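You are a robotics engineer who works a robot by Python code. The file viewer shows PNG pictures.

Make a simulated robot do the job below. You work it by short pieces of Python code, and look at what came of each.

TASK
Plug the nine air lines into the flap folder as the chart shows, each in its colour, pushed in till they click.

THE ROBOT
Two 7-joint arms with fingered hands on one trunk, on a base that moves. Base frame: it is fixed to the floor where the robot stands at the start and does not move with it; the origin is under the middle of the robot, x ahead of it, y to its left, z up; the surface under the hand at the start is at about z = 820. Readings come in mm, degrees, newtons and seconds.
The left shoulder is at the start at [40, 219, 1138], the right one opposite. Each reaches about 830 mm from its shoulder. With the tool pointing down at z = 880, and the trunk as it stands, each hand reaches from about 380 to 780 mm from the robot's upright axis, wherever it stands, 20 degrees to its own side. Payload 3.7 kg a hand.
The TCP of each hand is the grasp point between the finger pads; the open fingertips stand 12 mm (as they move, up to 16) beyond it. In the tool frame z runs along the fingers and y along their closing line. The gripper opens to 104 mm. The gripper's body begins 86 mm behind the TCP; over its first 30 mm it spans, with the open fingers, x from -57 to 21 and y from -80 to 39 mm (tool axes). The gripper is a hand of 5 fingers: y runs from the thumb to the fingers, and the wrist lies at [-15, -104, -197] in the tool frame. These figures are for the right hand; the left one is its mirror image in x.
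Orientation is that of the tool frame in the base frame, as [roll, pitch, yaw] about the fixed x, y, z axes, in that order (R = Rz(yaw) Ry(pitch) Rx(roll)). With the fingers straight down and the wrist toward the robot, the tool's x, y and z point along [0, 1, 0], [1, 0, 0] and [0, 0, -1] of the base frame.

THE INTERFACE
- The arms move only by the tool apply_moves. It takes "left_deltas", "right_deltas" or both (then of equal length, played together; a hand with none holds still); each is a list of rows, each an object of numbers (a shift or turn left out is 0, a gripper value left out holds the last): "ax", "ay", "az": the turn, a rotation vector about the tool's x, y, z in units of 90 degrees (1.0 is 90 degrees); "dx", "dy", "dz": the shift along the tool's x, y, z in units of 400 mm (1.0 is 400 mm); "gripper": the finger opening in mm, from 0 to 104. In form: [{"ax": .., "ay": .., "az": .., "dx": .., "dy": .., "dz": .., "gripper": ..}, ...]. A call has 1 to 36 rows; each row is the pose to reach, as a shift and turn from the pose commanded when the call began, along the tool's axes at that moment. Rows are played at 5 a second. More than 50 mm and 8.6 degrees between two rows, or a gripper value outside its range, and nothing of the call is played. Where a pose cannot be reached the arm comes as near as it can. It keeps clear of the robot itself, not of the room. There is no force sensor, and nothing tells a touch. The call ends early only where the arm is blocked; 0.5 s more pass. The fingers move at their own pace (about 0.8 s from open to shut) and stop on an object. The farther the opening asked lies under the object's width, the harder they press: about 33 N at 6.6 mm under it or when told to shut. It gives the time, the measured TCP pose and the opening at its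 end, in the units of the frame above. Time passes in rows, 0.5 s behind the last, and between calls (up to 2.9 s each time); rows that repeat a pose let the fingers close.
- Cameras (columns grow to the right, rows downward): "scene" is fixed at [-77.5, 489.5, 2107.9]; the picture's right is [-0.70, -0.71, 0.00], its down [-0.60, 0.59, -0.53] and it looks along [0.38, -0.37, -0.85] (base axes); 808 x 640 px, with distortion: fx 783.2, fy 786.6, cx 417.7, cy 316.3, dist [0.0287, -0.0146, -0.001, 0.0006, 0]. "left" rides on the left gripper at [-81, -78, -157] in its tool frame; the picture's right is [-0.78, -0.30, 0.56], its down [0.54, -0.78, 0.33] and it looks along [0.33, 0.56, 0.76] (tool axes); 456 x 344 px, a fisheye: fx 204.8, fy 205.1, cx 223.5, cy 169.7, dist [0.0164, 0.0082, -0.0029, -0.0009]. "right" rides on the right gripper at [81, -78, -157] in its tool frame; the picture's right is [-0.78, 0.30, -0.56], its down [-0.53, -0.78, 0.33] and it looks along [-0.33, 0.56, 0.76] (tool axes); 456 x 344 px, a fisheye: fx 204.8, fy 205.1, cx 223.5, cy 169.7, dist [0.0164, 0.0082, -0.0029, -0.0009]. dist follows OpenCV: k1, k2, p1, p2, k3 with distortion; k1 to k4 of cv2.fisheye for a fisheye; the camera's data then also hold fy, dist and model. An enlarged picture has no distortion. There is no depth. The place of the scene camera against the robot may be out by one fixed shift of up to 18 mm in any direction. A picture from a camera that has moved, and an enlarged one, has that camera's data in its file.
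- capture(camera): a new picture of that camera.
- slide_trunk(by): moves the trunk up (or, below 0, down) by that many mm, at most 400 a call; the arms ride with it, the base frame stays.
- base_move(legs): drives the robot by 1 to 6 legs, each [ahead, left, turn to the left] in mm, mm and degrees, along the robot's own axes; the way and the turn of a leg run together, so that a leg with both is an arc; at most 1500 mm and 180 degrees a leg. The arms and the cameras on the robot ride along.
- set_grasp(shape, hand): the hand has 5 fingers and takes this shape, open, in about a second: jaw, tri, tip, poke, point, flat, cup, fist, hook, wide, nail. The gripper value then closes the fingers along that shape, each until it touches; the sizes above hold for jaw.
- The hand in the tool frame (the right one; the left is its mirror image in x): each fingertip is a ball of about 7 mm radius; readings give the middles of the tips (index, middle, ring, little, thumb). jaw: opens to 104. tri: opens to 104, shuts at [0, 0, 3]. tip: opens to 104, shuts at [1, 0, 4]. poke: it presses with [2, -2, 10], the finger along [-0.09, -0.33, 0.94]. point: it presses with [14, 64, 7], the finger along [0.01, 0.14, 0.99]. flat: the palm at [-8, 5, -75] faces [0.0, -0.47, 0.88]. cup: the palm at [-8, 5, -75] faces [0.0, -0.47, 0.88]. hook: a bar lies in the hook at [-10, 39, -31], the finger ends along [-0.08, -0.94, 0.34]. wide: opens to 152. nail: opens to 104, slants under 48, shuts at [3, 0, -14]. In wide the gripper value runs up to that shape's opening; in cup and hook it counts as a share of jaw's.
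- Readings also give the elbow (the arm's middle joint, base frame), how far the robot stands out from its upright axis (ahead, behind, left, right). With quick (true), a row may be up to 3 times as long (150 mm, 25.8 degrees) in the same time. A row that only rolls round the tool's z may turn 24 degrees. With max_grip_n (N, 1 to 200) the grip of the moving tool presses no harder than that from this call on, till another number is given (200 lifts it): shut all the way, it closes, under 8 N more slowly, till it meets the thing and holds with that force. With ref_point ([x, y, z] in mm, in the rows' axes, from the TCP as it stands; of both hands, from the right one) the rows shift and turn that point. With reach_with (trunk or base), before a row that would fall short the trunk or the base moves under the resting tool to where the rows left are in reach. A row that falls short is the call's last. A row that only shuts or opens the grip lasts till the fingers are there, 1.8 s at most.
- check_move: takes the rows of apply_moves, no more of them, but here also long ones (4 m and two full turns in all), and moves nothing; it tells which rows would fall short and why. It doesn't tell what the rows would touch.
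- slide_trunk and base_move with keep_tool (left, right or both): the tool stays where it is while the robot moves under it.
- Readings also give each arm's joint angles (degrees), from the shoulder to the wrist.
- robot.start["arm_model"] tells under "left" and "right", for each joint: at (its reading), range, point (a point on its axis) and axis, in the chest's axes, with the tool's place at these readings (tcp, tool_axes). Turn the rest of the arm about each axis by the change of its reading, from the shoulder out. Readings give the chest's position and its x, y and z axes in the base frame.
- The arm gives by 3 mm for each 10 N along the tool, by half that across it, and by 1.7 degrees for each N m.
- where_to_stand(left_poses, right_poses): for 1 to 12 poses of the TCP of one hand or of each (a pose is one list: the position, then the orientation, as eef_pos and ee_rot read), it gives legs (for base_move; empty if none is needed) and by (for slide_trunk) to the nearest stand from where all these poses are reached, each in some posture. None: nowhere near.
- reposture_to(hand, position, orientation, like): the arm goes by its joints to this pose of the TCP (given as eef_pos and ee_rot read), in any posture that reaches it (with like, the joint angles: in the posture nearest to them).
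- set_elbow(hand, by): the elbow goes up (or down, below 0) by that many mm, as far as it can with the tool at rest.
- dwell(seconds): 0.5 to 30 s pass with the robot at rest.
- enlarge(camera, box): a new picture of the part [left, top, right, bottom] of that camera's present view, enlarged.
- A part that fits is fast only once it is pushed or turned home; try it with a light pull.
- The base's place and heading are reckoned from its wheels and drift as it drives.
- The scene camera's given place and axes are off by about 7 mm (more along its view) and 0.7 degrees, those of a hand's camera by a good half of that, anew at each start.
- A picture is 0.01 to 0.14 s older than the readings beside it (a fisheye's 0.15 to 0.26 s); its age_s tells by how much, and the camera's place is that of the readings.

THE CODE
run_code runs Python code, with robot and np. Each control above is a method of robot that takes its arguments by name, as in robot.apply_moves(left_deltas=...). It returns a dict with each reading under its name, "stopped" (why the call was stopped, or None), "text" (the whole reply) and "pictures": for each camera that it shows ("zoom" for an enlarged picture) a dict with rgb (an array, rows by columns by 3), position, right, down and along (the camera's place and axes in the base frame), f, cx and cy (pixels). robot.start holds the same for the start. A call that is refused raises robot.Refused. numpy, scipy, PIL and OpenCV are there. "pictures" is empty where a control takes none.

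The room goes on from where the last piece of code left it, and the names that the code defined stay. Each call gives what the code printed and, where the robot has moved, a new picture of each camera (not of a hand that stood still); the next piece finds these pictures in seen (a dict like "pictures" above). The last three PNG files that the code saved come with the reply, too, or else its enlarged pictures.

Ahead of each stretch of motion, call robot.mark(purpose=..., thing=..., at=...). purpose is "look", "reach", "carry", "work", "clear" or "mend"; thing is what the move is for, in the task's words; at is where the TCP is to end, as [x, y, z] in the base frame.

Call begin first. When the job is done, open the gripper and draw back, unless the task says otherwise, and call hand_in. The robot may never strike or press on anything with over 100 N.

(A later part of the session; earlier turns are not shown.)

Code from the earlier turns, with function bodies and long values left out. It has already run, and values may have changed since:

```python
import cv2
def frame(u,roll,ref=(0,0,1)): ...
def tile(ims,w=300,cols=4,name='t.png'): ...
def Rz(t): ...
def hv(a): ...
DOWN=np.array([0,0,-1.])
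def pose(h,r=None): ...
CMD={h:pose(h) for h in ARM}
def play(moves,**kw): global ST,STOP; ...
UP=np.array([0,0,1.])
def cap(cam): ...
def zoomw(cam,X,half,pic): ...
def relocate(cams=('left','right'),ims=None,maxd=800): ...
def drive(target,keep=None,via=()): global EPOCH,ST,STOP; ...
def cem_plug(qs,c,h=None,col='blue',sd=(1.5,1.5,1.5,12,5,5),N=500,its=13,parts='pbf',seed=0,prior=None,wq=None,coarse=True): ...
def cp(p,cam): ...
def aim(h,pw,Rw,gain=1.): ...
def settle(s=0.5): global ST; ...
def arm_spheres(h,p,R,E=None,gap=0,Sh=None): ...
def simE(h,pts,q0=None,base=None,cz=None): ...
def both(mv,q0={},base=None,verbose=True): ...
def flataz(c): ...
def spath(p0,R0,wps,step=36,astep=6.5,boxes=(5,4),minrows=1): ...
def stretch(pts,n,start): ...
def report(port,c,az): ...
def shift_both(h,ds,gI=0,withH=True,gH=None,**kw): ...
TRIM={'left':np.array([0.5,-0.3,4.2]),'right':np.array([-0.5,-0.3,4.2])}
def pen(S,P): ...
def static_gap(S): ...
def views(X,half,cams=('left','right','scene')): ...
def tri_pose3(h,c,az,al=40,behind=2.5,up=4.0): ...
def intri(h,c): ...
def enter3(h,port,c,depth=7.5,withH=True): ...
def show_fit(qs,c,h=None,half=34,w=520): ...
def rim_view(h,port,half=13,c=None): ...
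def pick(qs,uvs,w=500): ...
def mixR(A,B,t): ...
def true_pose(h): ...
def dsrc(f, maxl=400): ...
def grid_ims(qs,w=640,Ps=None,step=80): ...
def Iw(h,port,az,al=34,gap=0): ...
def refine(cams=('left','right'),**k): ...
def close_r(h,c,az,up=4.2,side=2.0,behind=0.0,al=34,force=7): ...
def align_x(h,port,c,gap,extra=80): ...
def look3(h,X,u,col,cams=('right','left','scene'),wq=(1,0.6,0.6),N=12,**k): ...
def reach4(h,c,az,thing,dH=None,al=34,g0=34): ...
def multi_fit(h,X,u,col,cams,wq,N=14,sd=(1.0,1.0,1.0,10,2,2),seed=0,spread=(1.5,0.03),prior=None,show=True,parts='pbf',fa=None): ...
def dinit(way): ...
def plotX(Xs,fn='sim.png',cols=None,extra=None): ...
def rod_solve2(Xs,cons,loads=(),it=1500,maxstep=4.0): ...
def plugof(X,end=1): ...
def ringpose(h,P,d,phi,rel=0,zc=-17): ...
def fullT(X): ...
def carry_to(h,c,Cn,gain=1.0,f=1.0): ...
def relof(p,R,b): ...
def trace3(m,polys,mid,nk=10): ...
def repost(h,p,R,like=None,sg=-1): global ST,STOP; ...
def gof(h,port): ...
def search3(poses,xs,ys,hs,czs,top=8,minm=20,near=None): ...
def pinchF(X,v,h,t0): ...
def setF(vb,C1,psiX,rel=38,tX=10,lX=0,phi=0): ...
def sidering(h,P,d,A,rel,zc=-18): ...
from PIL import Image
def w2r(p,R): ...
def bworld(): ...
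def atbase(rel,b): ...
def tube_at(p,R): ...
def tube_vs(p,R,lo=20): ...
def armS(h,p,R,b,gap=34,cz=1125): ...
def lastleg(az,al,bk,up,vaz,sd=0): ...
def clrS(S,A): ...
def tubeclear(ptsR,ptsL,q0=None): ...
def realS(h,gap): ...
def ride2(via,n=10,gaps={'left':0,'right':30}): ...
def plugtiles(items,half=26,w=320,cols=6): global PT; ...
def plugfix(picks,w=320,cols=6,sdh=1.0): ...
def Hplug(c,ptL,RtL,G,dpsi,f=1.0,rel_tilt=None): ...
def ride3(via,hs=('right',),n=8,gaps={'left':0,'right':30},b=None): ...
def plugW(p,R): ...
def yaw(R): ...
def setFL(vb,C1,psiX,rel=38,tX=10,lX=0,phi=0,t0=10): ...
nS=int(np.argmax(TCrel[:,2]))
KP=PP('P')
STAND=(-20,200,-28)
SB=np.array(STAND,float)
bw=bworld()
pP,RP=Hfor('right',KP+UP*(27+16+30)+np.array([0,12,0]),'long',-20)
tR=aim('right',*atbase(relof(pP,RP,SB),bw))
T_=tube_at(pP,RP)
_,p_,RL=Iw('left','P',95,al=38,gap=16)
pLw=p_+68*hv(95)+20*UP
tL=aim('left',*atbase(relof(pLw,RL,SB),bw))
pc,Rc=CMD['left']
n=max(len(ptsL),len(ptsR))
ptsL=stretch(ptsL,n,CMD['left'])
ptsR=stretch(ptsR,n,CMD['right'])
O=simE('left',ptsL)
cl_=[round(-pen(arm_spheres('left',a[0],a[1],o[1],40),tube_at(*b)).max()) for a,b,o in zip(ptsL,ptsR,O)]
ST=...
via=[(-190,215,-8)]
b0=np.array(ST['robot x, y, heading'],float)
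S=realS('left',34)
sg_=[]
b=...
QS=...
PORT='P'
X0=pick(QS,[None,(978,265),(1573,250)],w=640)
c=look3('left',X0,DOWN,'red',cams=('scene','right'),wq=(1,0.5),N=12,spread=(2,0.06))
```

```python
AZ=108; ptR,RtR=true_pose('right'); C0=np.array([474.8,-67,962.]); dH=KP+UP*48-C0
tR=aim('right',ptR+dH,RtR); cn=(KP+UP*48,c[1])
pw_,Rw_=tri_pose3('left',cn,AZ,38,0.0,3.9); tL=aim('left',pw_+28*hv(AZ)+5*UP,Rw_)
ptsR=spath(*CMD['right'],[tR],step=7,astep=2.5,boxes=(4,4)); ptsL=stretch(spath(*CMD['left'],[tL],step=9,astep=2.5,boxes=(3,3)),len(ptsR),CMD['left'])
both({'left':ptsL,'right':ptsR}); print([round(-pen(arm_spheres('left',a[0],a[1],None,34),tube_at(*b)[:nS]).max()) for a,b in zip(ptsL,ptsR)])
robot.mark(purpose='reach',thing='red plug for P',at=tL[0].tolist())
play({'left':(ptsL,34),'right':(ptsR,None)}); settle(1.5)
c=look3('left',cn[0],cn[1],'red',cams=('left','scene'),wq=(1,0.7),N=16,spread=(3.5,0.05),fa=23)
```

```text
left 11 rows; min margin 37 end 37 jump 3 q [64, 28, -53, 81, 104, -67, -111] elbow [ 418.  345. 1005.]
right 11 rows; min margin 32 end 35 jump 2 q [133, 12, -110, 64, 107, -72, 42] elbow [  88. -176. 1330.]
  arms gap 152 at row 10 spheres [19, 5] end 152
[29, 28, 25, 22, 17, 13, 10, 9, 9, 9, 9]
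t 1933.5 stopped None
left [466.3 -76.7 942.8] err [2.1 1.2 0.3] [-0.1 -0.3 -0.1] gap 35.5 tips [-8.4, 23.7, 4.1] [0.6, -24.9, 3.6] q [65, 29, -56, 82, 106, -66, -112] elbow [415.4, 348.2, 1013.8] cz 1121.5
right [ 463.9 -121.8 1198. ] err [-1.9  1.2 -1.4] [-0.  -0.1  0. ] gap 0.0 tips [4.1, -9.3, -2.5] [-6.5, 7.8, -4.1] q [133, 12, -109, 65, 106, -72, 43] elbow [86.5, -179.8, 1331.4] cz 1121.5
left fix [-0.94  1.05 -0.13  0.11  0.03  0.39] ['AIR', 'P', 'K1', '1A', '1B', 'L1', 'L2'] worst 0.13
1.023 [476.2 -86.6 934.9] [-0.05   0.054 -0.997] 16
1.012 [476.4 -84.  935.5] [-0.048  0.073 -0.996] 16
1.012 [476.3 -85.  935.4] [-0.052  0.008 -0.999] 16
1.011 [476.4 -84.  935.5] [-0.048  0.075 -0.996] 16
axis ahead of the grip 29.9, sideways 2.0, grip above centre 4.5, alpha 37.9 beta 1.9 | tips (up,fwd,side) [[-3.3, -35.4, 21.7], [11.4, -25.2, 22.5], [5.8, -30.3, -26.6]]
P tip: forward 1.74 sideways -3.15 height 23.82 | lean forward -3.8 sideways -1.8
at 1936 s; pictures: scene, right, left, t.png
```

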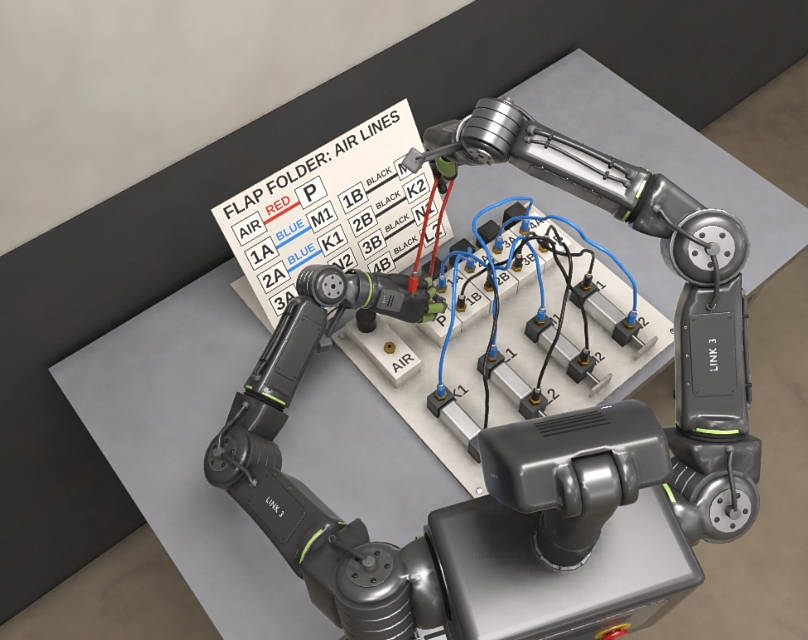

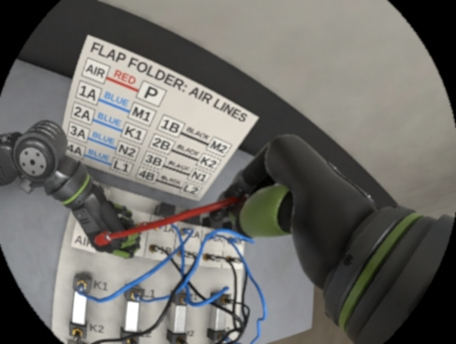

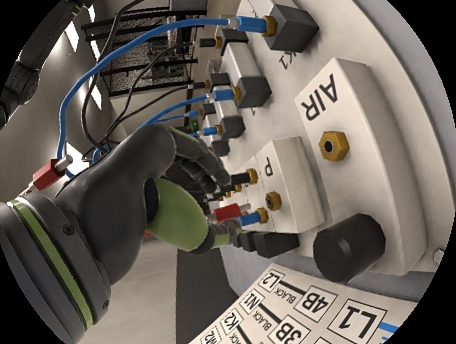

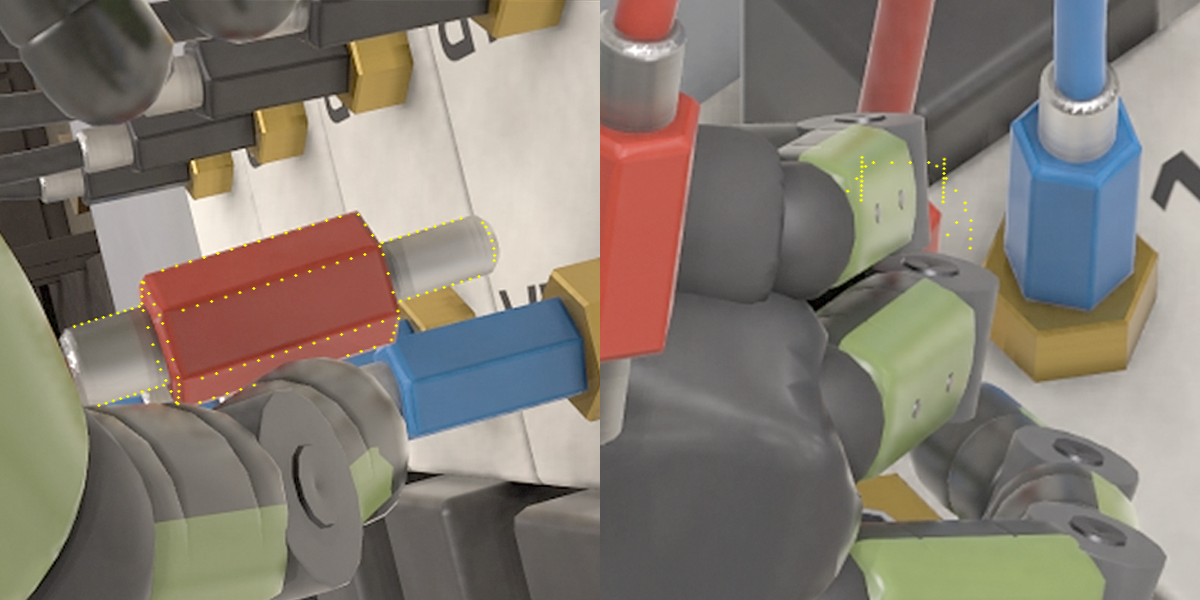

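```python
refine(('left','right','scene'))
mvH=true_pose('right')[0]-ptR; qS=cp(cap('scene'),'scene'); oS=qS['position']+mvH; dS=np.array([473.4,-65.5,967.])-qS['position']; dS/=np.linalg.norm(dS)
qL=cp(cap('left'),'left'); dL=c[0]-qL['position']; dL/=np.linalg.norm(dL)
A_=sum(np.eye(3)-np.outer(d,d) for d in (dS,dL)); b_=sum((np.eye(3)-np.outer(d,d))@o for d,o in ((dS,oS),(dL,qL['position']))); X1=np.linalg.solve(A_,b_); print(mvH,X1,np.linalg.norm(np.cross(X1-oS,dS)))
c=multi_fit('left',X1,c[1],'red',('left','right'),[1,0.7],N=10,spread=(1,0.03),fa=18); intri('left',c); report('P',c,AZ)
dsrc(cem_plug)
```

```text
left fix [-0.94  1.14 -0.04  0.11  0.03  0.39] ['AIR', 'P', 'K1', '1A', '1B', 'L1', 'M1'] worst 0.13
right fix [-1.52  0.24 -0.43 -0.11  0.02  0.36] ['1B', 'L1', 'M1', '3B', 'M2', 'N1'] worst 0.2
[  1.60657337 -16.47675467 -30.2721682 ] [476.09522643 -82.77408154 935.53078143] 0.460017294926777
0.881 [476.9 -83.1 935. ] [-0.048  0.104 -0.993] 17
0.881 [476.9 -83.1 935. ] [-0.048  0.105 -0.993] 17
0.881 [476.9 -83.1 935. ] [-0.048  0.104 -0.993] 17
0.881 [476.9 -83.1 935. ] [-0.048  0.104 -0.993] 17
axis ahead of the grip 27.8, sideways 1.1, grip above centre 2.8, alpha 35.3 beta 0.9 | tips (up,fwd,side) [[-4.8, -33.0, 22.7], [10.4, -23.5, 23.3], [3.6, -28.2, -25.7]]
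P tip: forward -2.67 sideways -0.90 height 24.04 | lean forward -6.5 sideways -0.8
cem_plug (qs, c, h=None, col='blue', sd=(1.5, 1.5, 1.5, 12, 5, 5), N=500, its=13, parts='pbf', seed=0, prior=None, wq=None, coarse=True)
  np .random .RandomState seed ()/1 ->rs; np .array c 0 [] float ()/2 ->C; np .array c 1 None binary_slice ()/1 .T ->A;
  np .diag np .array sd float ()/2 2 ** ()/1 ->('cov', 'qs'); get_iter q swap l0 swap get_iter for_iter ->q; np .linalg .norm proj q C q 'right' [] + ()/2 proj q C ()/2 - ()/1 list_append jump_backward end_for ->ppm; ->q; wq copy to_bool pop_jump_if_tr 1 l1 len qs ()/1 * ->wq;
  range its ()/1 get_iter for_iter ->it;
  it 8 bool(<) pop_jump_if_fa l0 (0.9, 0.9, 0.7, 0.5, 0.5, 0.35, 0.35, 0.25) list_extend it [] jump_forward 0.16 ->s;
  coarse to_bool pop_jump_if_tr min s 0.3 ()/2 ->s;
  it 5 bool(<) pop_jump_if_fa coarse to_bool pop_jump_if_fa 0.3 jump_forward 1.0 ->we;
  rs .multivariate_normal np .zeros 6 ()/1 ('cov', 'N') ()/3 ->x; 0 x 0 store_subscr
  A Rot .from_rotvec x None None s2 3 None s2 t2 [] True ('degrees',) ()/2 .as_matrix ()/0 @ ->Rr; C x None None s2 None 3 s2 t2 [] A .T @ + ->Cc; 0 ->tot; 0 ->wt;
  zip qs ppm wq ()/3 get_iter for_iter unpack_sequenc ->q; ->m; ->w_;
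  plug_edges C l1 A .T list_extend q 'position' [] list_append None list_append parts list_append ()/6 8 True ('n', 'kinds') c2 ()/1 unpack_sequenc ->P; ->T; ->W; ->K;
  h to_bool pop_jump_if_fa finger_mask q h P ()/3 ->k; P k [] T k [] W k [] K k [] t4 unpack_sequenc ->P; ->T; ->W; ->K;
  len P ()/1 0 bool(==) pop_jump_if_fa jump_backward
  proj q P ()/2 ->uv0; proj q P 0.1 T * + ()/2 uv0 - ->t; t np .linalg .norm t 1 ('axis',) ()/2 None None s2 None t2 [] 1e-12 + /= ->t; np .stack t None None s2 1 t2 [] neg t None None s2 0 t2 [] l2 1 ()/2 ->nrm;
  nrm np .sign proj q C ()/2 uv0 - nrm * .sum 1 ()/1 ()/1 None None s2 None t2 [] *= ->nrm;
  P C - A @ Rr .transpose 0 2 1 ()/3 @ Cc None None s2 None t2 [] + ->X;
  proj q X .reshape -1 3 ()/2 ()/2 .reshape N -1 2 ()/3 .astype np .float32 ()/1 ->uv; round max s m * 0.9 ()/2 1 ()/2 ->sg; gstack q sg ()/2 unpack_sequenc ->gx; ->gy; uv (Ellipsis, 0) [] .copy ()/0 uv (Ellipsis, 1) [] .copy ()/0 ->V; ->U;
  cv2 .remap gx U V cv2 .INTER_LINEAR ()/4 nrm None None s2 0 None t3 [] * cv2 .remap gy U V cv2 .INTER_LINEAR ()/4 nrm None None s2 1 None t3 [] * + ->g;
  np .tanh np .linalg .norm g 2 ('axis',) ()/2 np .where K 2 == 0.3 0.6 ()/3 / ()/1 we * ->e;
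  colmap q col sg ()/3 unpack_sequenc ->cx; ->cy; e col 'black' bool(!=) pop_jump_if_fa 1.5 jump_forward q .get 'cw' 0.4 ()/2 K 1 == * cv2 .remap cx U V cv2 .INTER_LINEAR ()/4 nrm None None s2 0 t2 [] * cv2 .remap cy U V cv2 .INTER_LINEAR ()/4 nrm None None s2 1 t2 [] * + * + ->e;
  tot w_ e W * .sum 1 ()/1 * + ->tot; wt w_ W .sum ()/0 * += ->wt; jump_backward
  end_for
  tot wt / ->sc;
  prior to_bool pop_jump_if_fa sc prior Cc Rr ()/2 - ->sc;
  np .argsort sc neg ()/1 None N 12 // binary_slice ->el; np .log len el ()/1 0.5 + ()/1 np .log np .arange 1 len el ()/1 1 + ()/2 ()/1 - ->w; w w .sum ()/0 /= ->w; w x el [] @ ->mu;
  x el [] mu - ->dx; 0.4 cov * 0.6 dx .T w * dx @ 0.5 np .outer mu mu ()/2 * + * + ->cov;
  ('C', 'A') mu None 3 binary_slice @ + ->('C', 'A'); Rot .from_rotvec mu 3 None binary_slice True ('degrees',) ()/2 .as_matrix ()/0 @ ->A; jump_backward
  end_for
  ('C', 'A') None None s2 0 t2 [] A None None s2 1 t2 [] A None None s2 2 t2 [] t4 float sc el 0 [] [] ()/1 np .sqrt np .diag cov ()/1 ()/1 t3 RET
  swap
  swap ->q; reraise
at 1936 s; pictures: t.png
```

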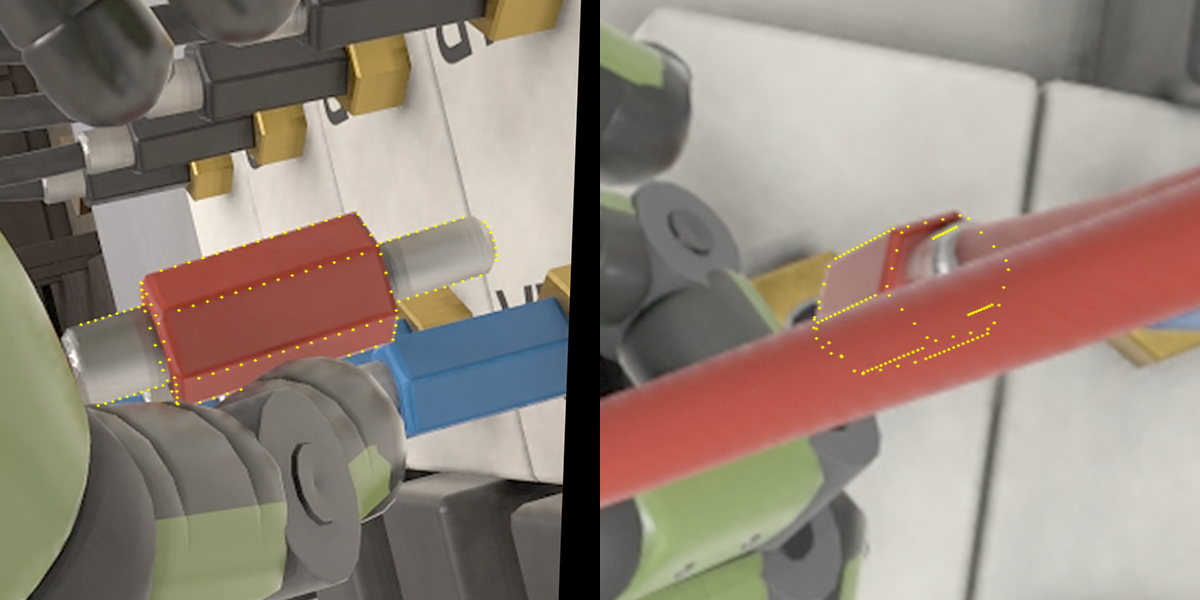

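```python
u=np.array([-0.045,0.08,-1]); u/=np.linalg.norm(u); c=(np.array([476.6,-83.0,935.2]),u)+tuple(c[2:])
AZ=108; AL=37
p_,R_=tri_pose3('left',c,AZ,AL,0,3.9); print('short leg gap',round(-pen(arm_spheres('left',p_,R_,None,28),tube_at(*true_pose('right'))[:nS]).max()))
cn=reach4('left',c,AZ,'red plug for P',al=AL,g0=34); settle(0.8)
c=look3('left',c[0],c[1],'red',cams=('left','right'),wq=(1,0.5),N=8,fa=18,spread=(0.8,0.02))
```

```text
short leg gap 28
t 1936.8 stopped None
left [ 472.9 -102.3  940.4] err [ 2.   2.3 -0.3] [-0.2 -0.  -0.1] gap 28.7 tips [-9.1, 22.2, 4.6] [0.1, -21.7, 2.0] q [66, 24, -56, 74, 106, -67, -114] elbow [418.7, 320.3, 1015.4] cz 1121.5
left fix [-1.46 -0.23 -1.36  0.04  0.01  0.45] ['AIR', 'P', '1A', '1B', 'L1', '2B', 'M1'] worst 0.29
right fix [-1.61 -0.06 -0.42 -0.08  0.01  0.36] ['AIR', 'L1', 'M1', '3B', 'M2', 'N1'] worst 0.16
1.096 [475.5 -85.6 934.4] [-0.056  0.048 -0.997] 17
1.096 [475.5 -85.7 934.4] [-0.056  0.049 -0.997] 17
1.096 [475.5 -85.7 934.4] [-0.056  0.049 -0.997] 17
1.096 [475.5 -85.7 934.4] [-0.056  0.049 -0.997] 17
axis ahead of the grip 2.3, sideways 2.2, grip above centre 4.7, alpha 38.5 beta 1.0 | tips (up,fwd,side) [[-2.0, -7.2, 18.5], [11.8, 2.8, 19.0], [6.1, -4.2, -23.6]]
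P tip: forward 0.69 sideways -3.67 height 23.36 | lean forward -3.6 sideways -2.2
at 1938 s; pictures: scene, left, t.png
```

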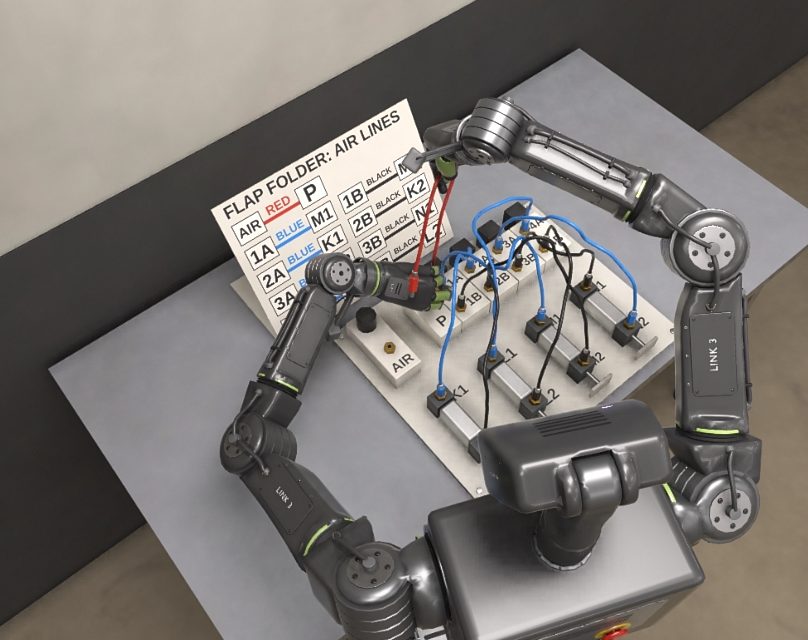

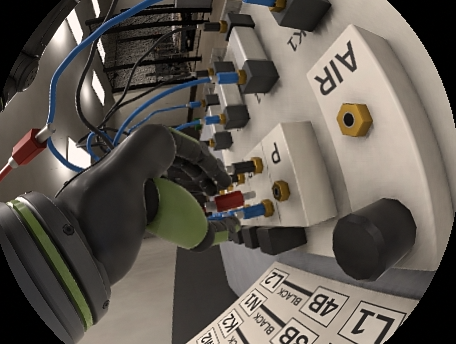

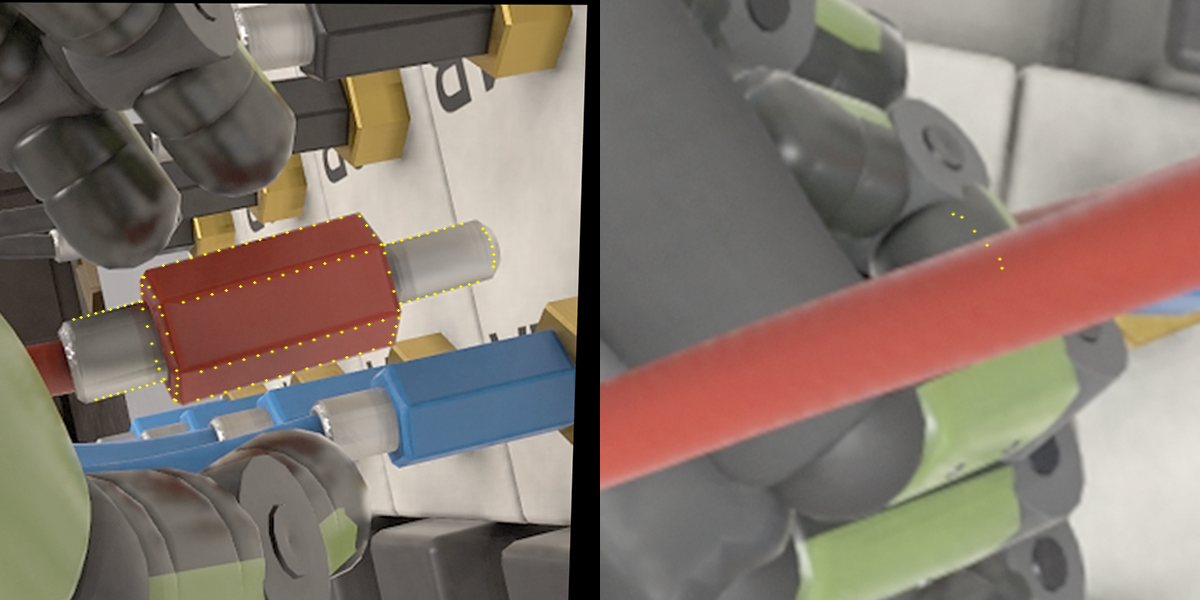

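```python
def debias(c,b,cam='left'):
    q=cp(cap(cam),cam); d=c[0]-q['position']; d/=np.linalg.norm(d); return (c[0]-b*d,)+tuple(c[1:])
c=debias(c,1.8); intri('left',c)
close_r('left',c,AZ,up=4.6,side=0.8,behind=-0.5,al=AL,force=8); settle(0.6)
refine(('left','scene'))
c=multi_fit('left',c[0],c[1],'red',('left','scene'),[1,0.001],N=10,spread=(1.2,0.03),fa=18); intri('left',c); report('P',c,AZ)
```

```text
axis ahead of the grip 0.7, sideways 1.5, grip above centre 4.3, alpha 38.5 beta 1.0 | tips (up,fwd,side) [[-2.4, -5.6, 19.2], [11.5, 4.4, 19.8], [5.7, -2.6, -22.8]]
last shift [-1.8 -1.8  0.3]
t 1939.9 stopped None
left [ 470.2 -105.1  940.7] err [ 1.1  1.3 -0.3] [-0.2 -0.  -0.1] gap 10.4 tips [-9.5, 11.6, 3.4] [-0.3, -13.0, 2.2] q [66, 24, -56, 74, 106, -67, -113] elbow [417.1, 319.6, 1012.1] cz 1121.5
left fix [-1.57  1.05 -0.86  0.12 -0.03  0.33] ['AIR', 'P', '1A', '1B', 'L1', 'L2', 'M1'] worst 0.09
1.077 [473.9 -90.1 932.2] [ 0.034  0.092 -0.995] 22
1.077 [473.9 -90.  932.2] [ 0.034  0.093 -0.995] 22
1.077 [473.9 -90.  932.2] [ 0.032  0.086 -0.996] 22
1.077 [473.9 -89.7 932.3] [ 0.034  0.097 -0.995] 22
axis ahead of the grip 4.8, sideways 2.8, grip above centre 7.2, alpha 37.6 beta -4.7 | tips (up,fwd,side) [[1.9, -10.8, 8.1], [15.0, -0.7, 6.4], [6.7, -6.9, -15.6]]
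P tip: forward 4.00 sideways -3.91 height 21.22 | lean forward -4.4 sideways 3.5
at 1941 s; pictures: scene, left, t.png
```

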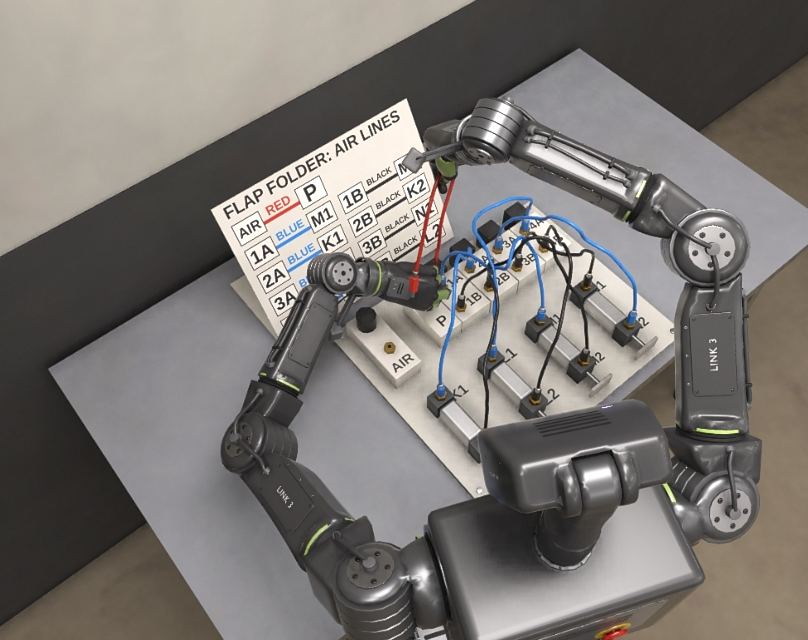

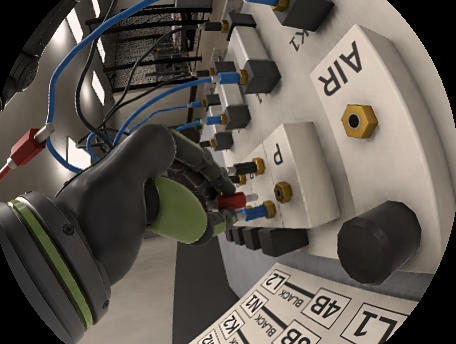

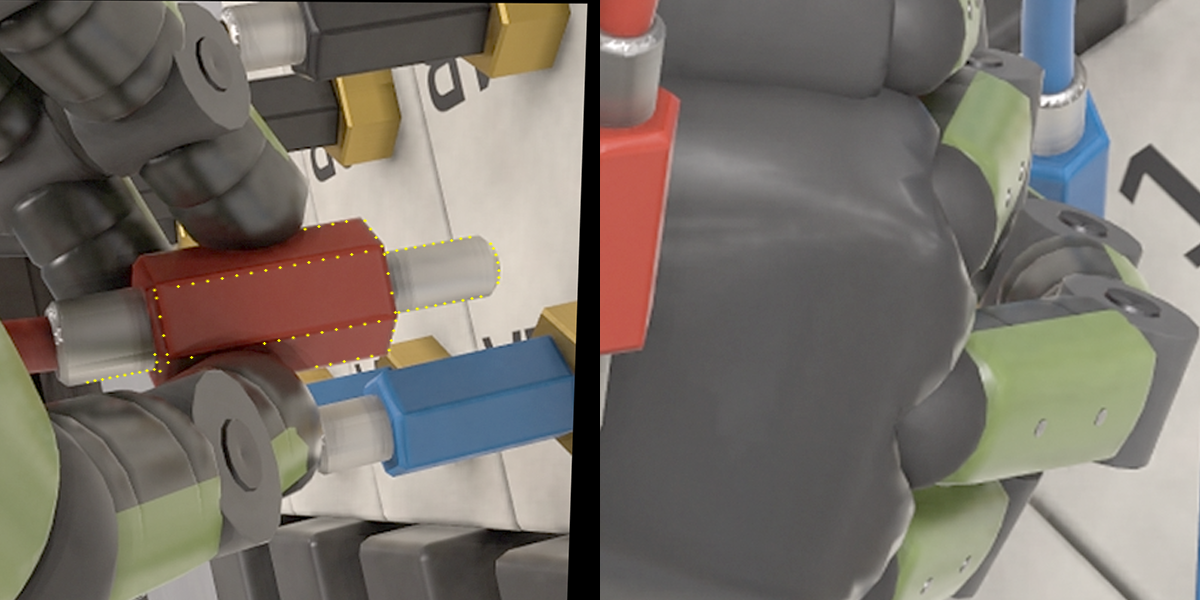

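```python
def mono(h,X,u,col,fa,side=None,sds=0.8,mask=False,N=8,show=True,parts='pbf'):
    q=zoomw(h,X,34,cap(h))[1]; pt,Rt=true_pose(h); rs=np.random.RandomState(0); res=[]
    pr=None if side is None else (lambda Cc,Rr: 0.01*((((Cc-pt)@Rt[:,1])-TRIM[h][1]-side)/sds)**2)
    for i in range(N):
        Xi=X+rs.randn(3)*0.8*(i>0); uu=u+rs.randn(3)*0.02*(i>0); uu/=np.linalg.norm(uu)
        ro=min(range(0,60),key=lambda r:abs((flataz((Xi,)+tuple(frame(uu,np.radians(r),(1,0,0))))-fa+30)%60-30))
        res.append(cem_plug([q],(Xi,)+tuple(frame(uu,np.radians(ro),(1,0,0))),h if mask else None,col,seed=i,sd=(1,1,1,4,2,2),prior=pr,N=360,coarse=False,parts=parts))
    res.sort(key=lambda r:-r[1])
    for cc,s,_ in res[:3]: print(round(s,3),cc[0].round(1),cc[1].round(3),round(flataz(cc)))
    c=res[0][0]
    if show: tile(show_fit([q],c,None,w=700),700,1)
    intri(h,c); report(PORT,c,AZ); return c
c0=debias(c,5.5)
cA=mono('left',c0[0],c0[1],'red',22,side=None,show=False)
cB=mono('left',c0[0],c0[1],'red',22,side=0.3)
```

```text
0.949 [473.6 -91.2 931.8] [ 0.043  0.099 -0.994] 21
0.913 [474.7 -83.7 934.7] [ 0.033  0.054 -0.998] 24
0.913 [474.7 -83.7 934.7] [ 0.033  0.053 -0.998] 24
axis ahead of the grip 5.9, sideways 3.6, grip above centre 7.4, alpha 37.5 beta -5.4 | tips (up,fwd,side) [[2.3, -11.8, 7.4], [15.3, -1.7, 5.6], [6.8, -7.9, -16.3]]
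P tip: forward 4.91 sideways -4.24 height 20.82 | lean forward -4.6 sideways 4.1
0.902 [474.6 -84.5 934.4] [ 0.033  0.052 -0.998] 24
0.902 [474.6 -84.5 934.4] [ 0.032  0.051 -0.998] 24
0.902 [474.6 -84.5 934.4] [ 0.033  0.052 -0.998] 24
axis ahead of the grip -0.6, sideways 0.3, grip above centre 5.5, alpha 39.8 beta -3.9 | tips (up,fwd,side) [[0.4, -5.6, 10.6], [13.0, 5.0, 9.1], [5.3, -1.4, -13.0]]
P tip: forward -0.03 sideways -1.92 height 23.32 | lean forward -2.3 sideways 2.7
at 1941 s; pictures: t.png
```

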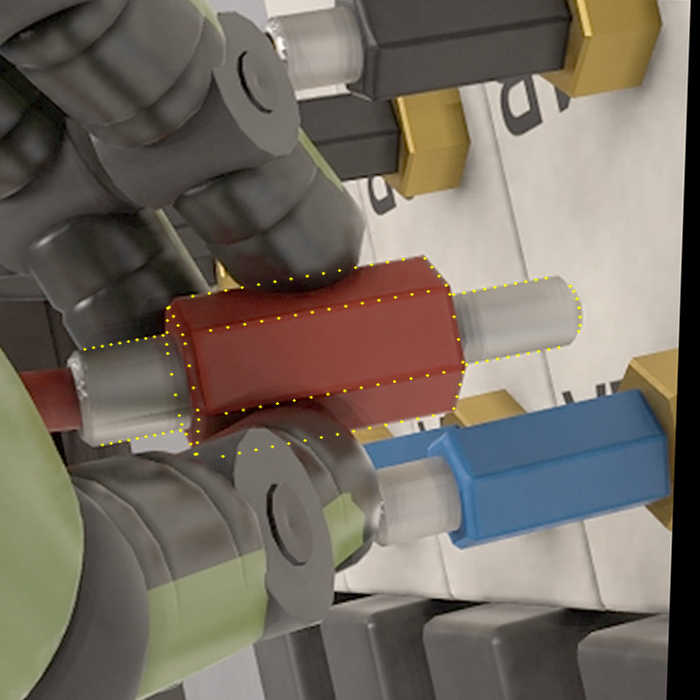

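```python
c=cB
cn=align_x('left','P',c,3.5,extra=60); settle(0.6); refine(('left',))
c=mono('left',cn[0],cn[1],'red',24,side=0.4); print(pose('left')[0]-CMD['left'][0])
ims=[cv2.resize(rim_view(cm,'P'),(600,600)) for cm in ('left','scene')]; Image.fromarray(np.hstack(ims)).save('r.png')
```

```text
t 1942.6 stopped None
left [ 471.  -102.1  921.4] err [-1.1  2.   0.3] [ 0.2 -0.1 -0.1] gap 10.1 tips [-8.0, 10.2, 3.2] [-0.3, -13.0, 2.2] q [62, 24, -54, 74, 108, -66, -118] elbow [407.7, 321.3, 997.0] cz 1121.5
right [ 471.9 -117.1 1178.6] err [ 0.6 -0.3 -1.1] [-0.  -0.1  0. ] gap 0.0 tips [4.1, -9.3, -2.5] [-6.5, 7.8, -4.1] q [131, 12, -110, 67, 105, -71, 46] elbow [89.5, -181.5, 1325.6] cz 1121.5
left fix [-2.57 -0.4  -0.59  0.09 -0.04  0.4 ] ['AIR', 'P', '1A', '1B', 'L1', 'M1', 'N1'] worst 0.19
0.939 [475.7 -83.  914.4] [-0.021 -0.052 -0.998] 24
0.939 [475.7 -82.9 914.4] [-0.021 -0.05  -0.999] 24
0.939 [475.7 -82.8 914.5] [-0.021 -0.047 -0.999] 24
axis ahead of the grip -0.3, sideways 0.6, grip above centre 6.0, alpha 42.5 beta -1.8 | tips (up,fwd,side) [[0.8, -6.2, 10.1], [12.0, 4.6, 10.1], [5.2, -1.9, -14.0]]
P tip: forward 1.07 sideways -2.60 height 3.32 | lean forward 2.4 sideways -2.1
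[-1.21120682  1.98370794  0.51175667]
at 1944 s; pictures: scene, right, left, t.png, r.png
```

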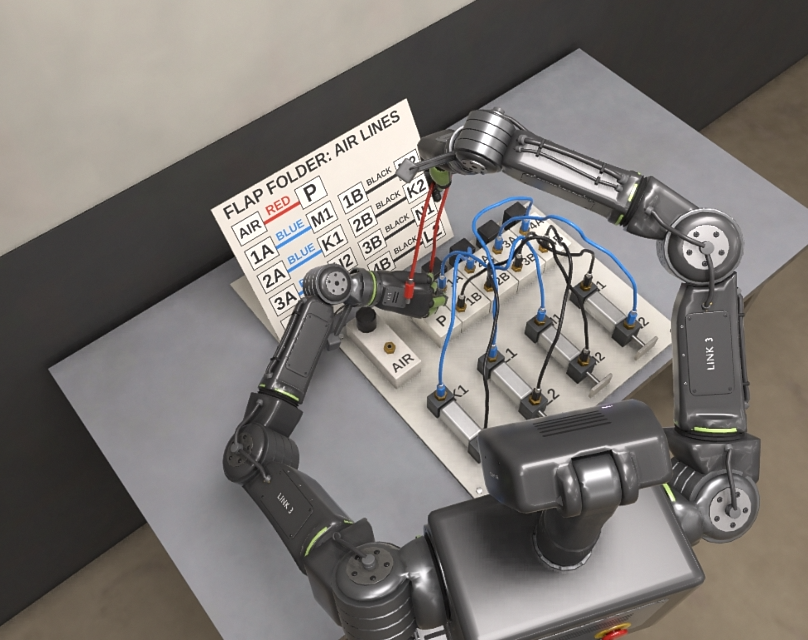

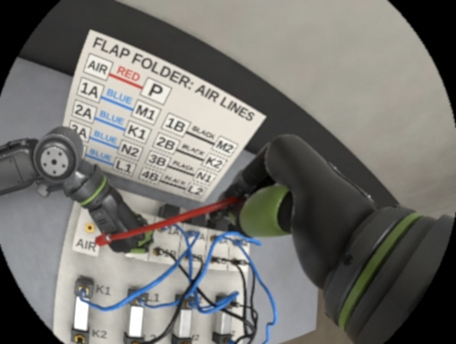

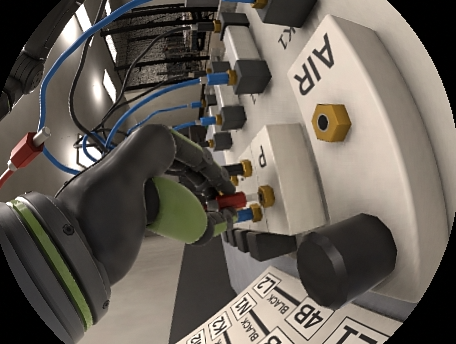

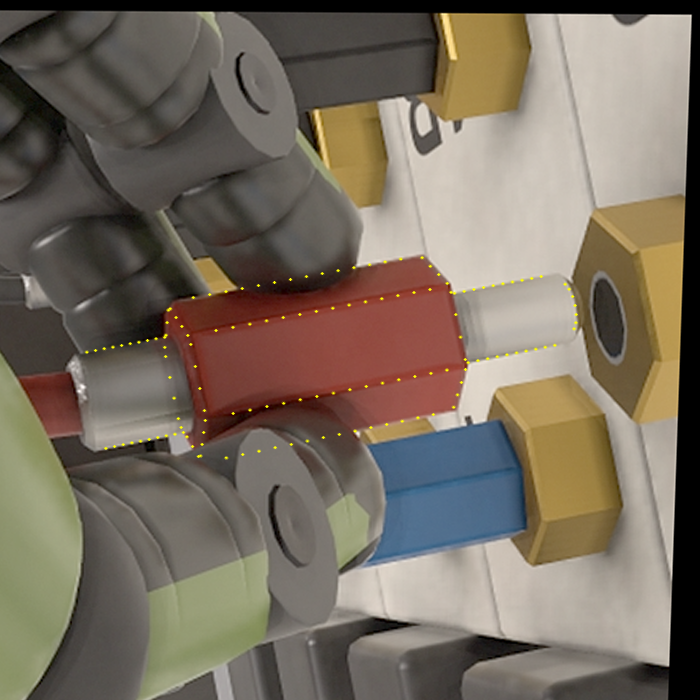

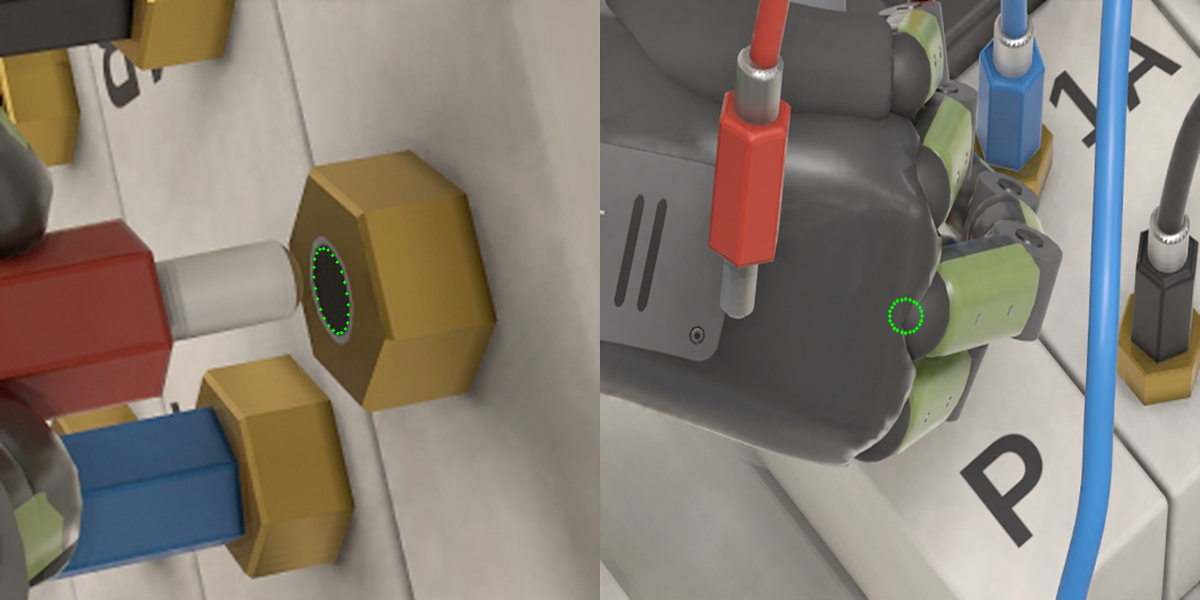

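```python
u=np.array([-0.024,-0.03,-1]); u/=np.linalg.norm(u); c=(c[0],u)+tuple(c[2:])
cn=align_x('left','P',c,2.6,extra=60); settle(0.6); refine(('left',))
c=mono('left',cn[0],cn[1],'red',24,side=0.4); print(pose('left')[0]-CMD['left'][0])
Image.fromarray(cv2.resize(rim_view('left','P'),(600,600))).save('r.png')
```

```text
t 1944.8 stopped None
left [ 473.6 -102.2  919.7] err [ 0.1  1.7 -0.8] [-0.1 -0.1  0. ] gap 9.6 tips [-8.0, 10.2, 3.2] [-1.3, -13.7, 2.9] q [64, 24, -56, 73, 108, -65, -117] elbow [412.4, 323.7, 1002.4] cz 1121.6
right [ 470.5 -118.2 1177.8] err [-0.4  0.6 -1.2] [-0.  -0.1  0. ] gap 0.0 tips [4.1, -9.3, -2.5] [-6.5, 7.8, -4.1] q [131, 12, -110, 67, 105, -71, 46] elbow [88.7, -183.0, 1325.0] cz 1121.6
left fix [-2.59  1.34 -0.03  0.03 -0.02  0.26] ['AIR', 'P', '1A', '1B', 'L1', 'L2', 'M1'] worst 0.12
0.897 [478.2 -82.2 913.2] [ 0.001 -0.034 -0.999] 24
0.897 [478.2 -82.2 913.2] [ 0.001 -0.034 -0.999] 24
0.875 [478.3 -82.1 913.2] [ 0.001 -0.034 -0.999] 24
axis ahead of the grip -0.5, sideways 0.5, grip above centre 5.9, alpha 43.0 beta -1.5 | tips (up,fwd,side) [[0.7, -6.0, 10.2], [11.8, 4.9, 10.3], [5.1, -1.7, -13.9]]
P tip: forward 0.84 sideways 0.79 height 2.13 | lean forward 1.9 sideways -0.5
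[ 0.51669017  1.92852039 -0.89642262]
at 1946 s; pictures: scene, t.png, r.png
```

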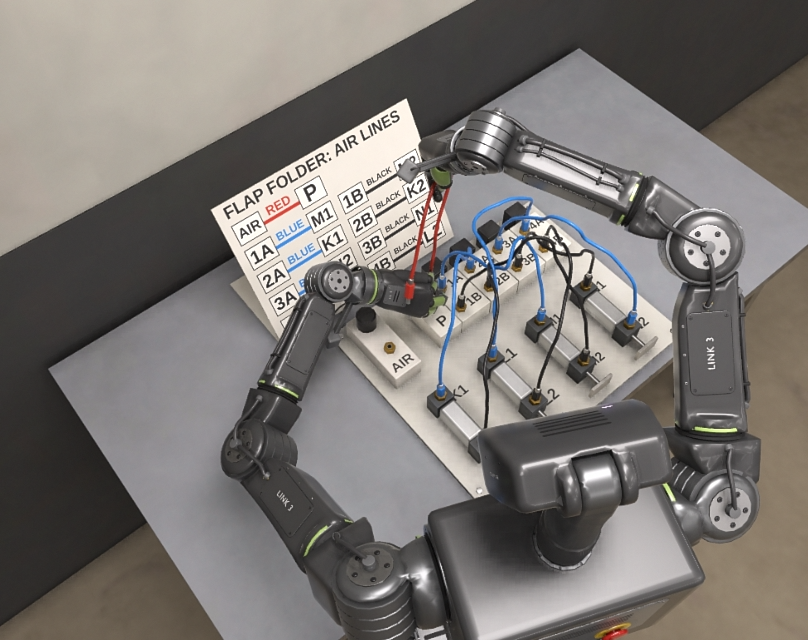

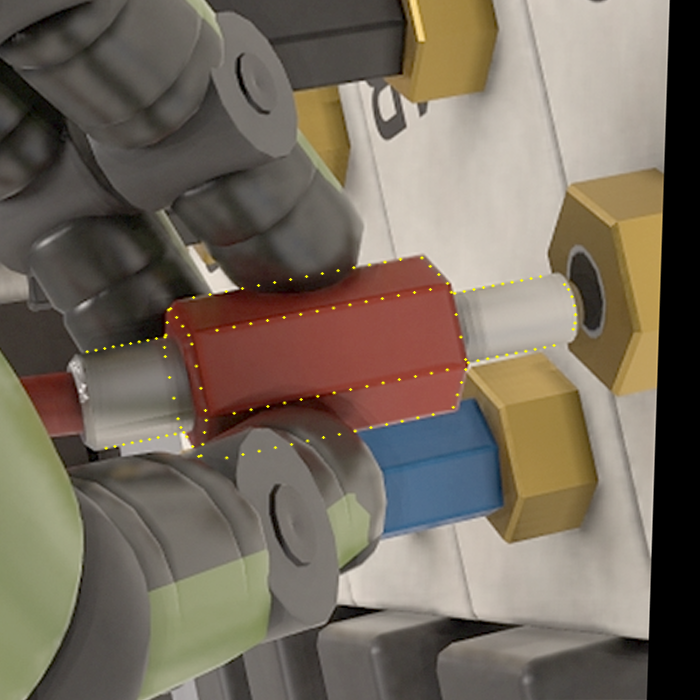

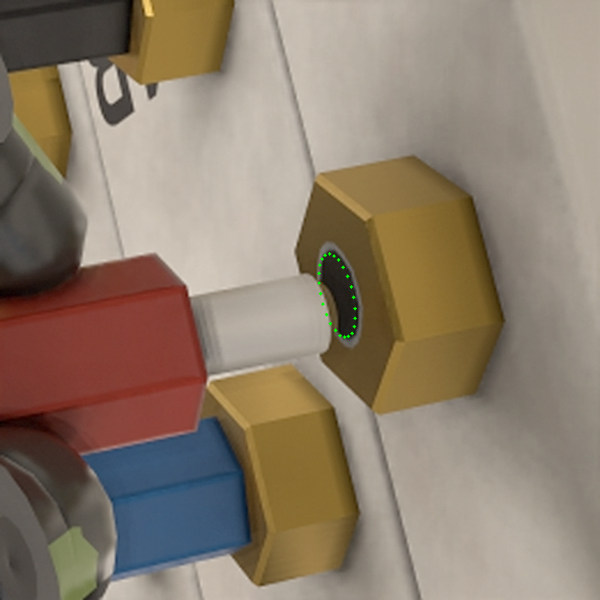

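```python
u=np.array([0.0,-0.02,-1]); u/=np.linalg.norm(u); c=(c[0],u)+tuple(c[2:])
BE=pose('left')[0]-CMD['left'][0]
enter3('left','P',c,depth=8.0); settle(0.6); refine(('left',))
c=mono('left',KP+UP*22,DOWN,'red',24,side=0.4,parts='bf'); print('lag',pose('left')[0]-CMD['left'][0]-BE)
Image.fromarray(cv2.resize(rim_view('left','P'),(600,600))).save('r.png')
```

```text
t 1948.1 stopped None
left [ 472.6 -101.7  916.6] err [0.1 2.7 6.2] [-0.4 -0.  -0. ] gap 9.6 tips [-8.0, 10.2, 3.2] [-0.4, -12.7, 1.6] q [63, 24, -56, 73, 108, -65, -118] elbow [410.5, 325.1, 995.8] cz 1122.4
right [ 470.1 -118.7 1169.3] err [0.2 0.5 0.4] [-0.  -0.1  0. ] gap 0.0 tips [3.9, -11.0, -3.0] [-6.5, 7.8, -4.1] q [132, 12, -112, 69, 105, -69, 46] elbow [87.8, -182.2, 1326.1] cz 1122.4
left fix [-1.01  0.05 -0.69  0.   -0.13  0.4 ] ['AIR', 'P', '1A', '1B', 'M1', 'N1'] worst 0.21
0.905 [477.4 -81.3 911.2] [-0.039 -0.007 -0.999] 26
0.899 [477.  -83.7 910. ] [-0.016  0.11  -0.994] 26
0.898 [477.4 -81.9 911. ] [-0.024 -0.006 -1.   ] 24
axis ahead of the grip -0.8, sideways 0.3, grip above centre 4.3, alpha 40.6 beta 0.0 | tips (up,fwd,side) [[-1.5, -5.7, 9.7], [10.5, 4.8, 8.8], [4.5, -1.9, -13.0]]
P tip: forward -1.32 sideways -0.59 height 0.07 | lean forward -0.3 sideways -2.3
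lag [-0.22262734  0.52948858  7.01834748]
at 1949 s; pictures: scene, right, left, t.png, r.png
```

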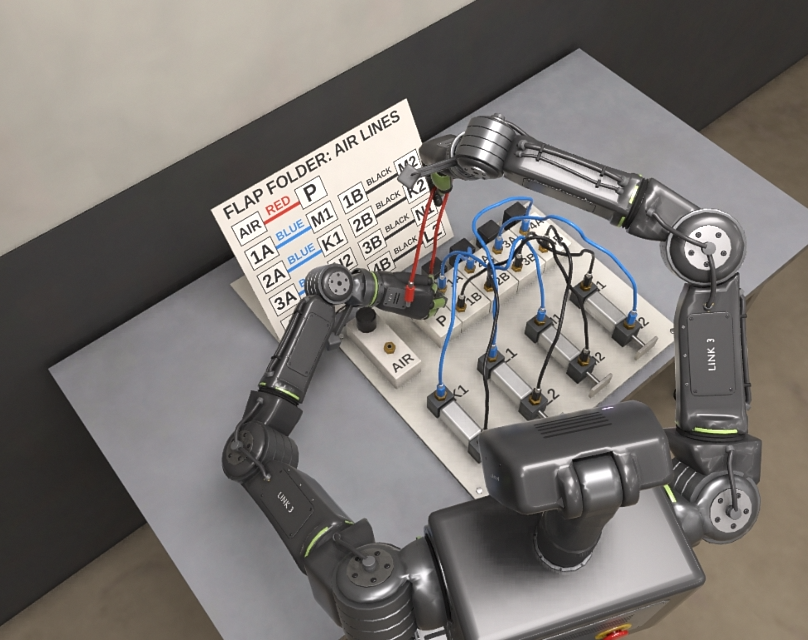

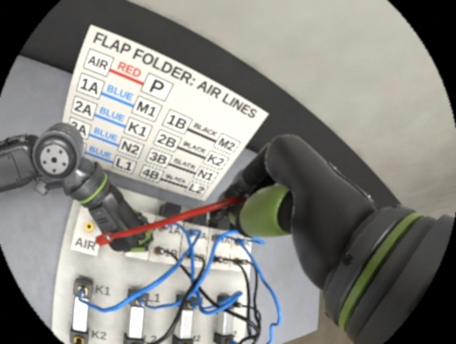

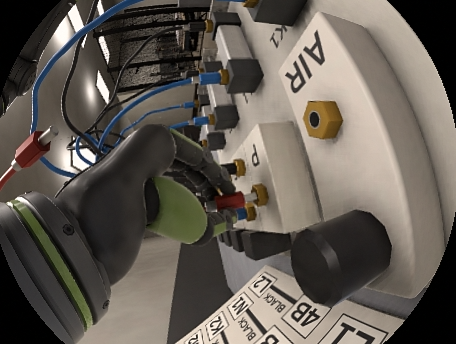

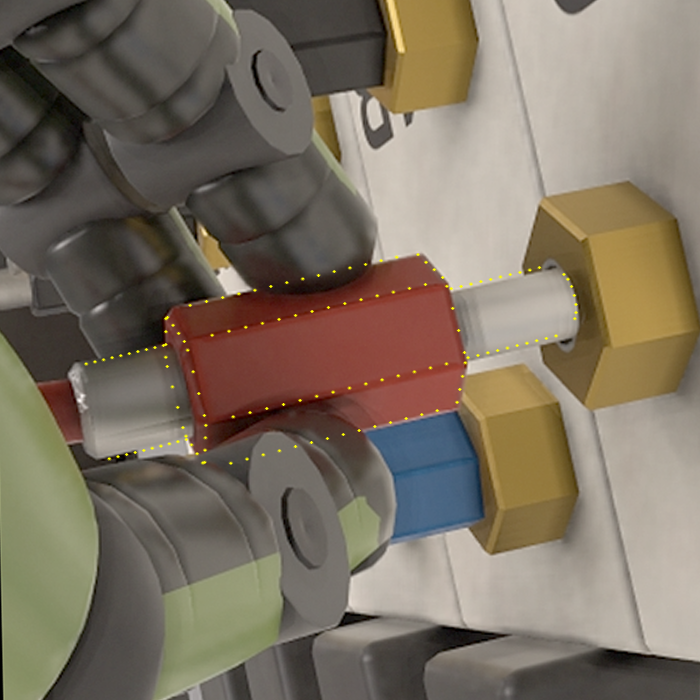

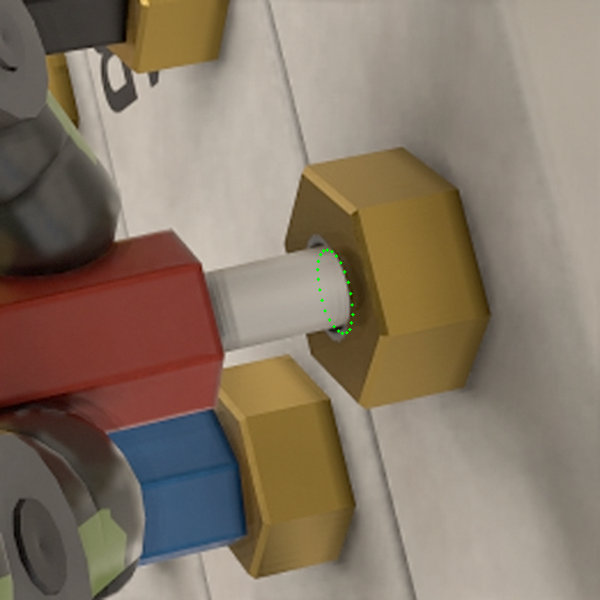

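```python
e=c[0]+27*c[1]-KP; lat=np.array([-e[0],-e[1],0])*1.1; print(lat)
robot.mark(purpose='mend',thing='red plug into P',at=(CMD['left'][0]+lat).tolist())
ds=[UP*4,UP*7.2+0.3*lat,UP*7.4+lat,UP*6+lat,UP*3.5+lat,UP*1+lat]
shift_both('left',ds,None,False); settle(0.6); refine(('left',))
print('lag',pose('left')[0]-CMD['left'][0]-BE)
c=mono('left',KP+UP*23,DOWN,'red',24,side=0.4,parts='bf')
Image.fromarray(cv2.resize(rim_view('left','P'),(600,600))).save('r.png')
```

```text
[ 1.07116844 -1.18187714  0.        ]
t 1950.4 stopped None
left [ 473.5 -105.2  916.1] err [-0.1  0.4  4.7] [-0.3 -0.1 -0.1] gap 10.6 tips [-8.1, 9.7, 3.1] [-1.1, -13.0, 2.1] q [64, 24, -56, 73, 107, -65, -118] elbow [410.0, 320.5, 1000.4] cz 1122.5
left fix [-1.61 -0.51 -0.69  0.06 -0.01  0.35] ['AIR', 'P', '1A', '1B', 'L1', 'M1', 'N1'] worst 0.14
lag [-0.57371243 -1.6707383   5.51834748]
0.885 [477.5 -83.7 910.1] [-0.017  0.006 -1.   ] 26
0.885 [477.5 -83.6 910.1] [-0.016  0.011 -1.   ] 26
0.884 [477.5 -83.5 910.1] [-0.021 -0.005 -1.   ] 29
axis ahead of the grip -1.0, sideways 0.2, grip above centre 4.4, alpha 40.2 beta -1.3 | tips (up,fwd,side) [[-1.2, -5.3, 9.9], [10.7, 5.1, 8.8], [4.2, -1.6, -12.9]]
P tip: forward 0.85 sideways -0.51 height -1.01 | lean forward -0.6 sideways -0.8
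at 1951 s; pictures: scene, t.png, r.png
```

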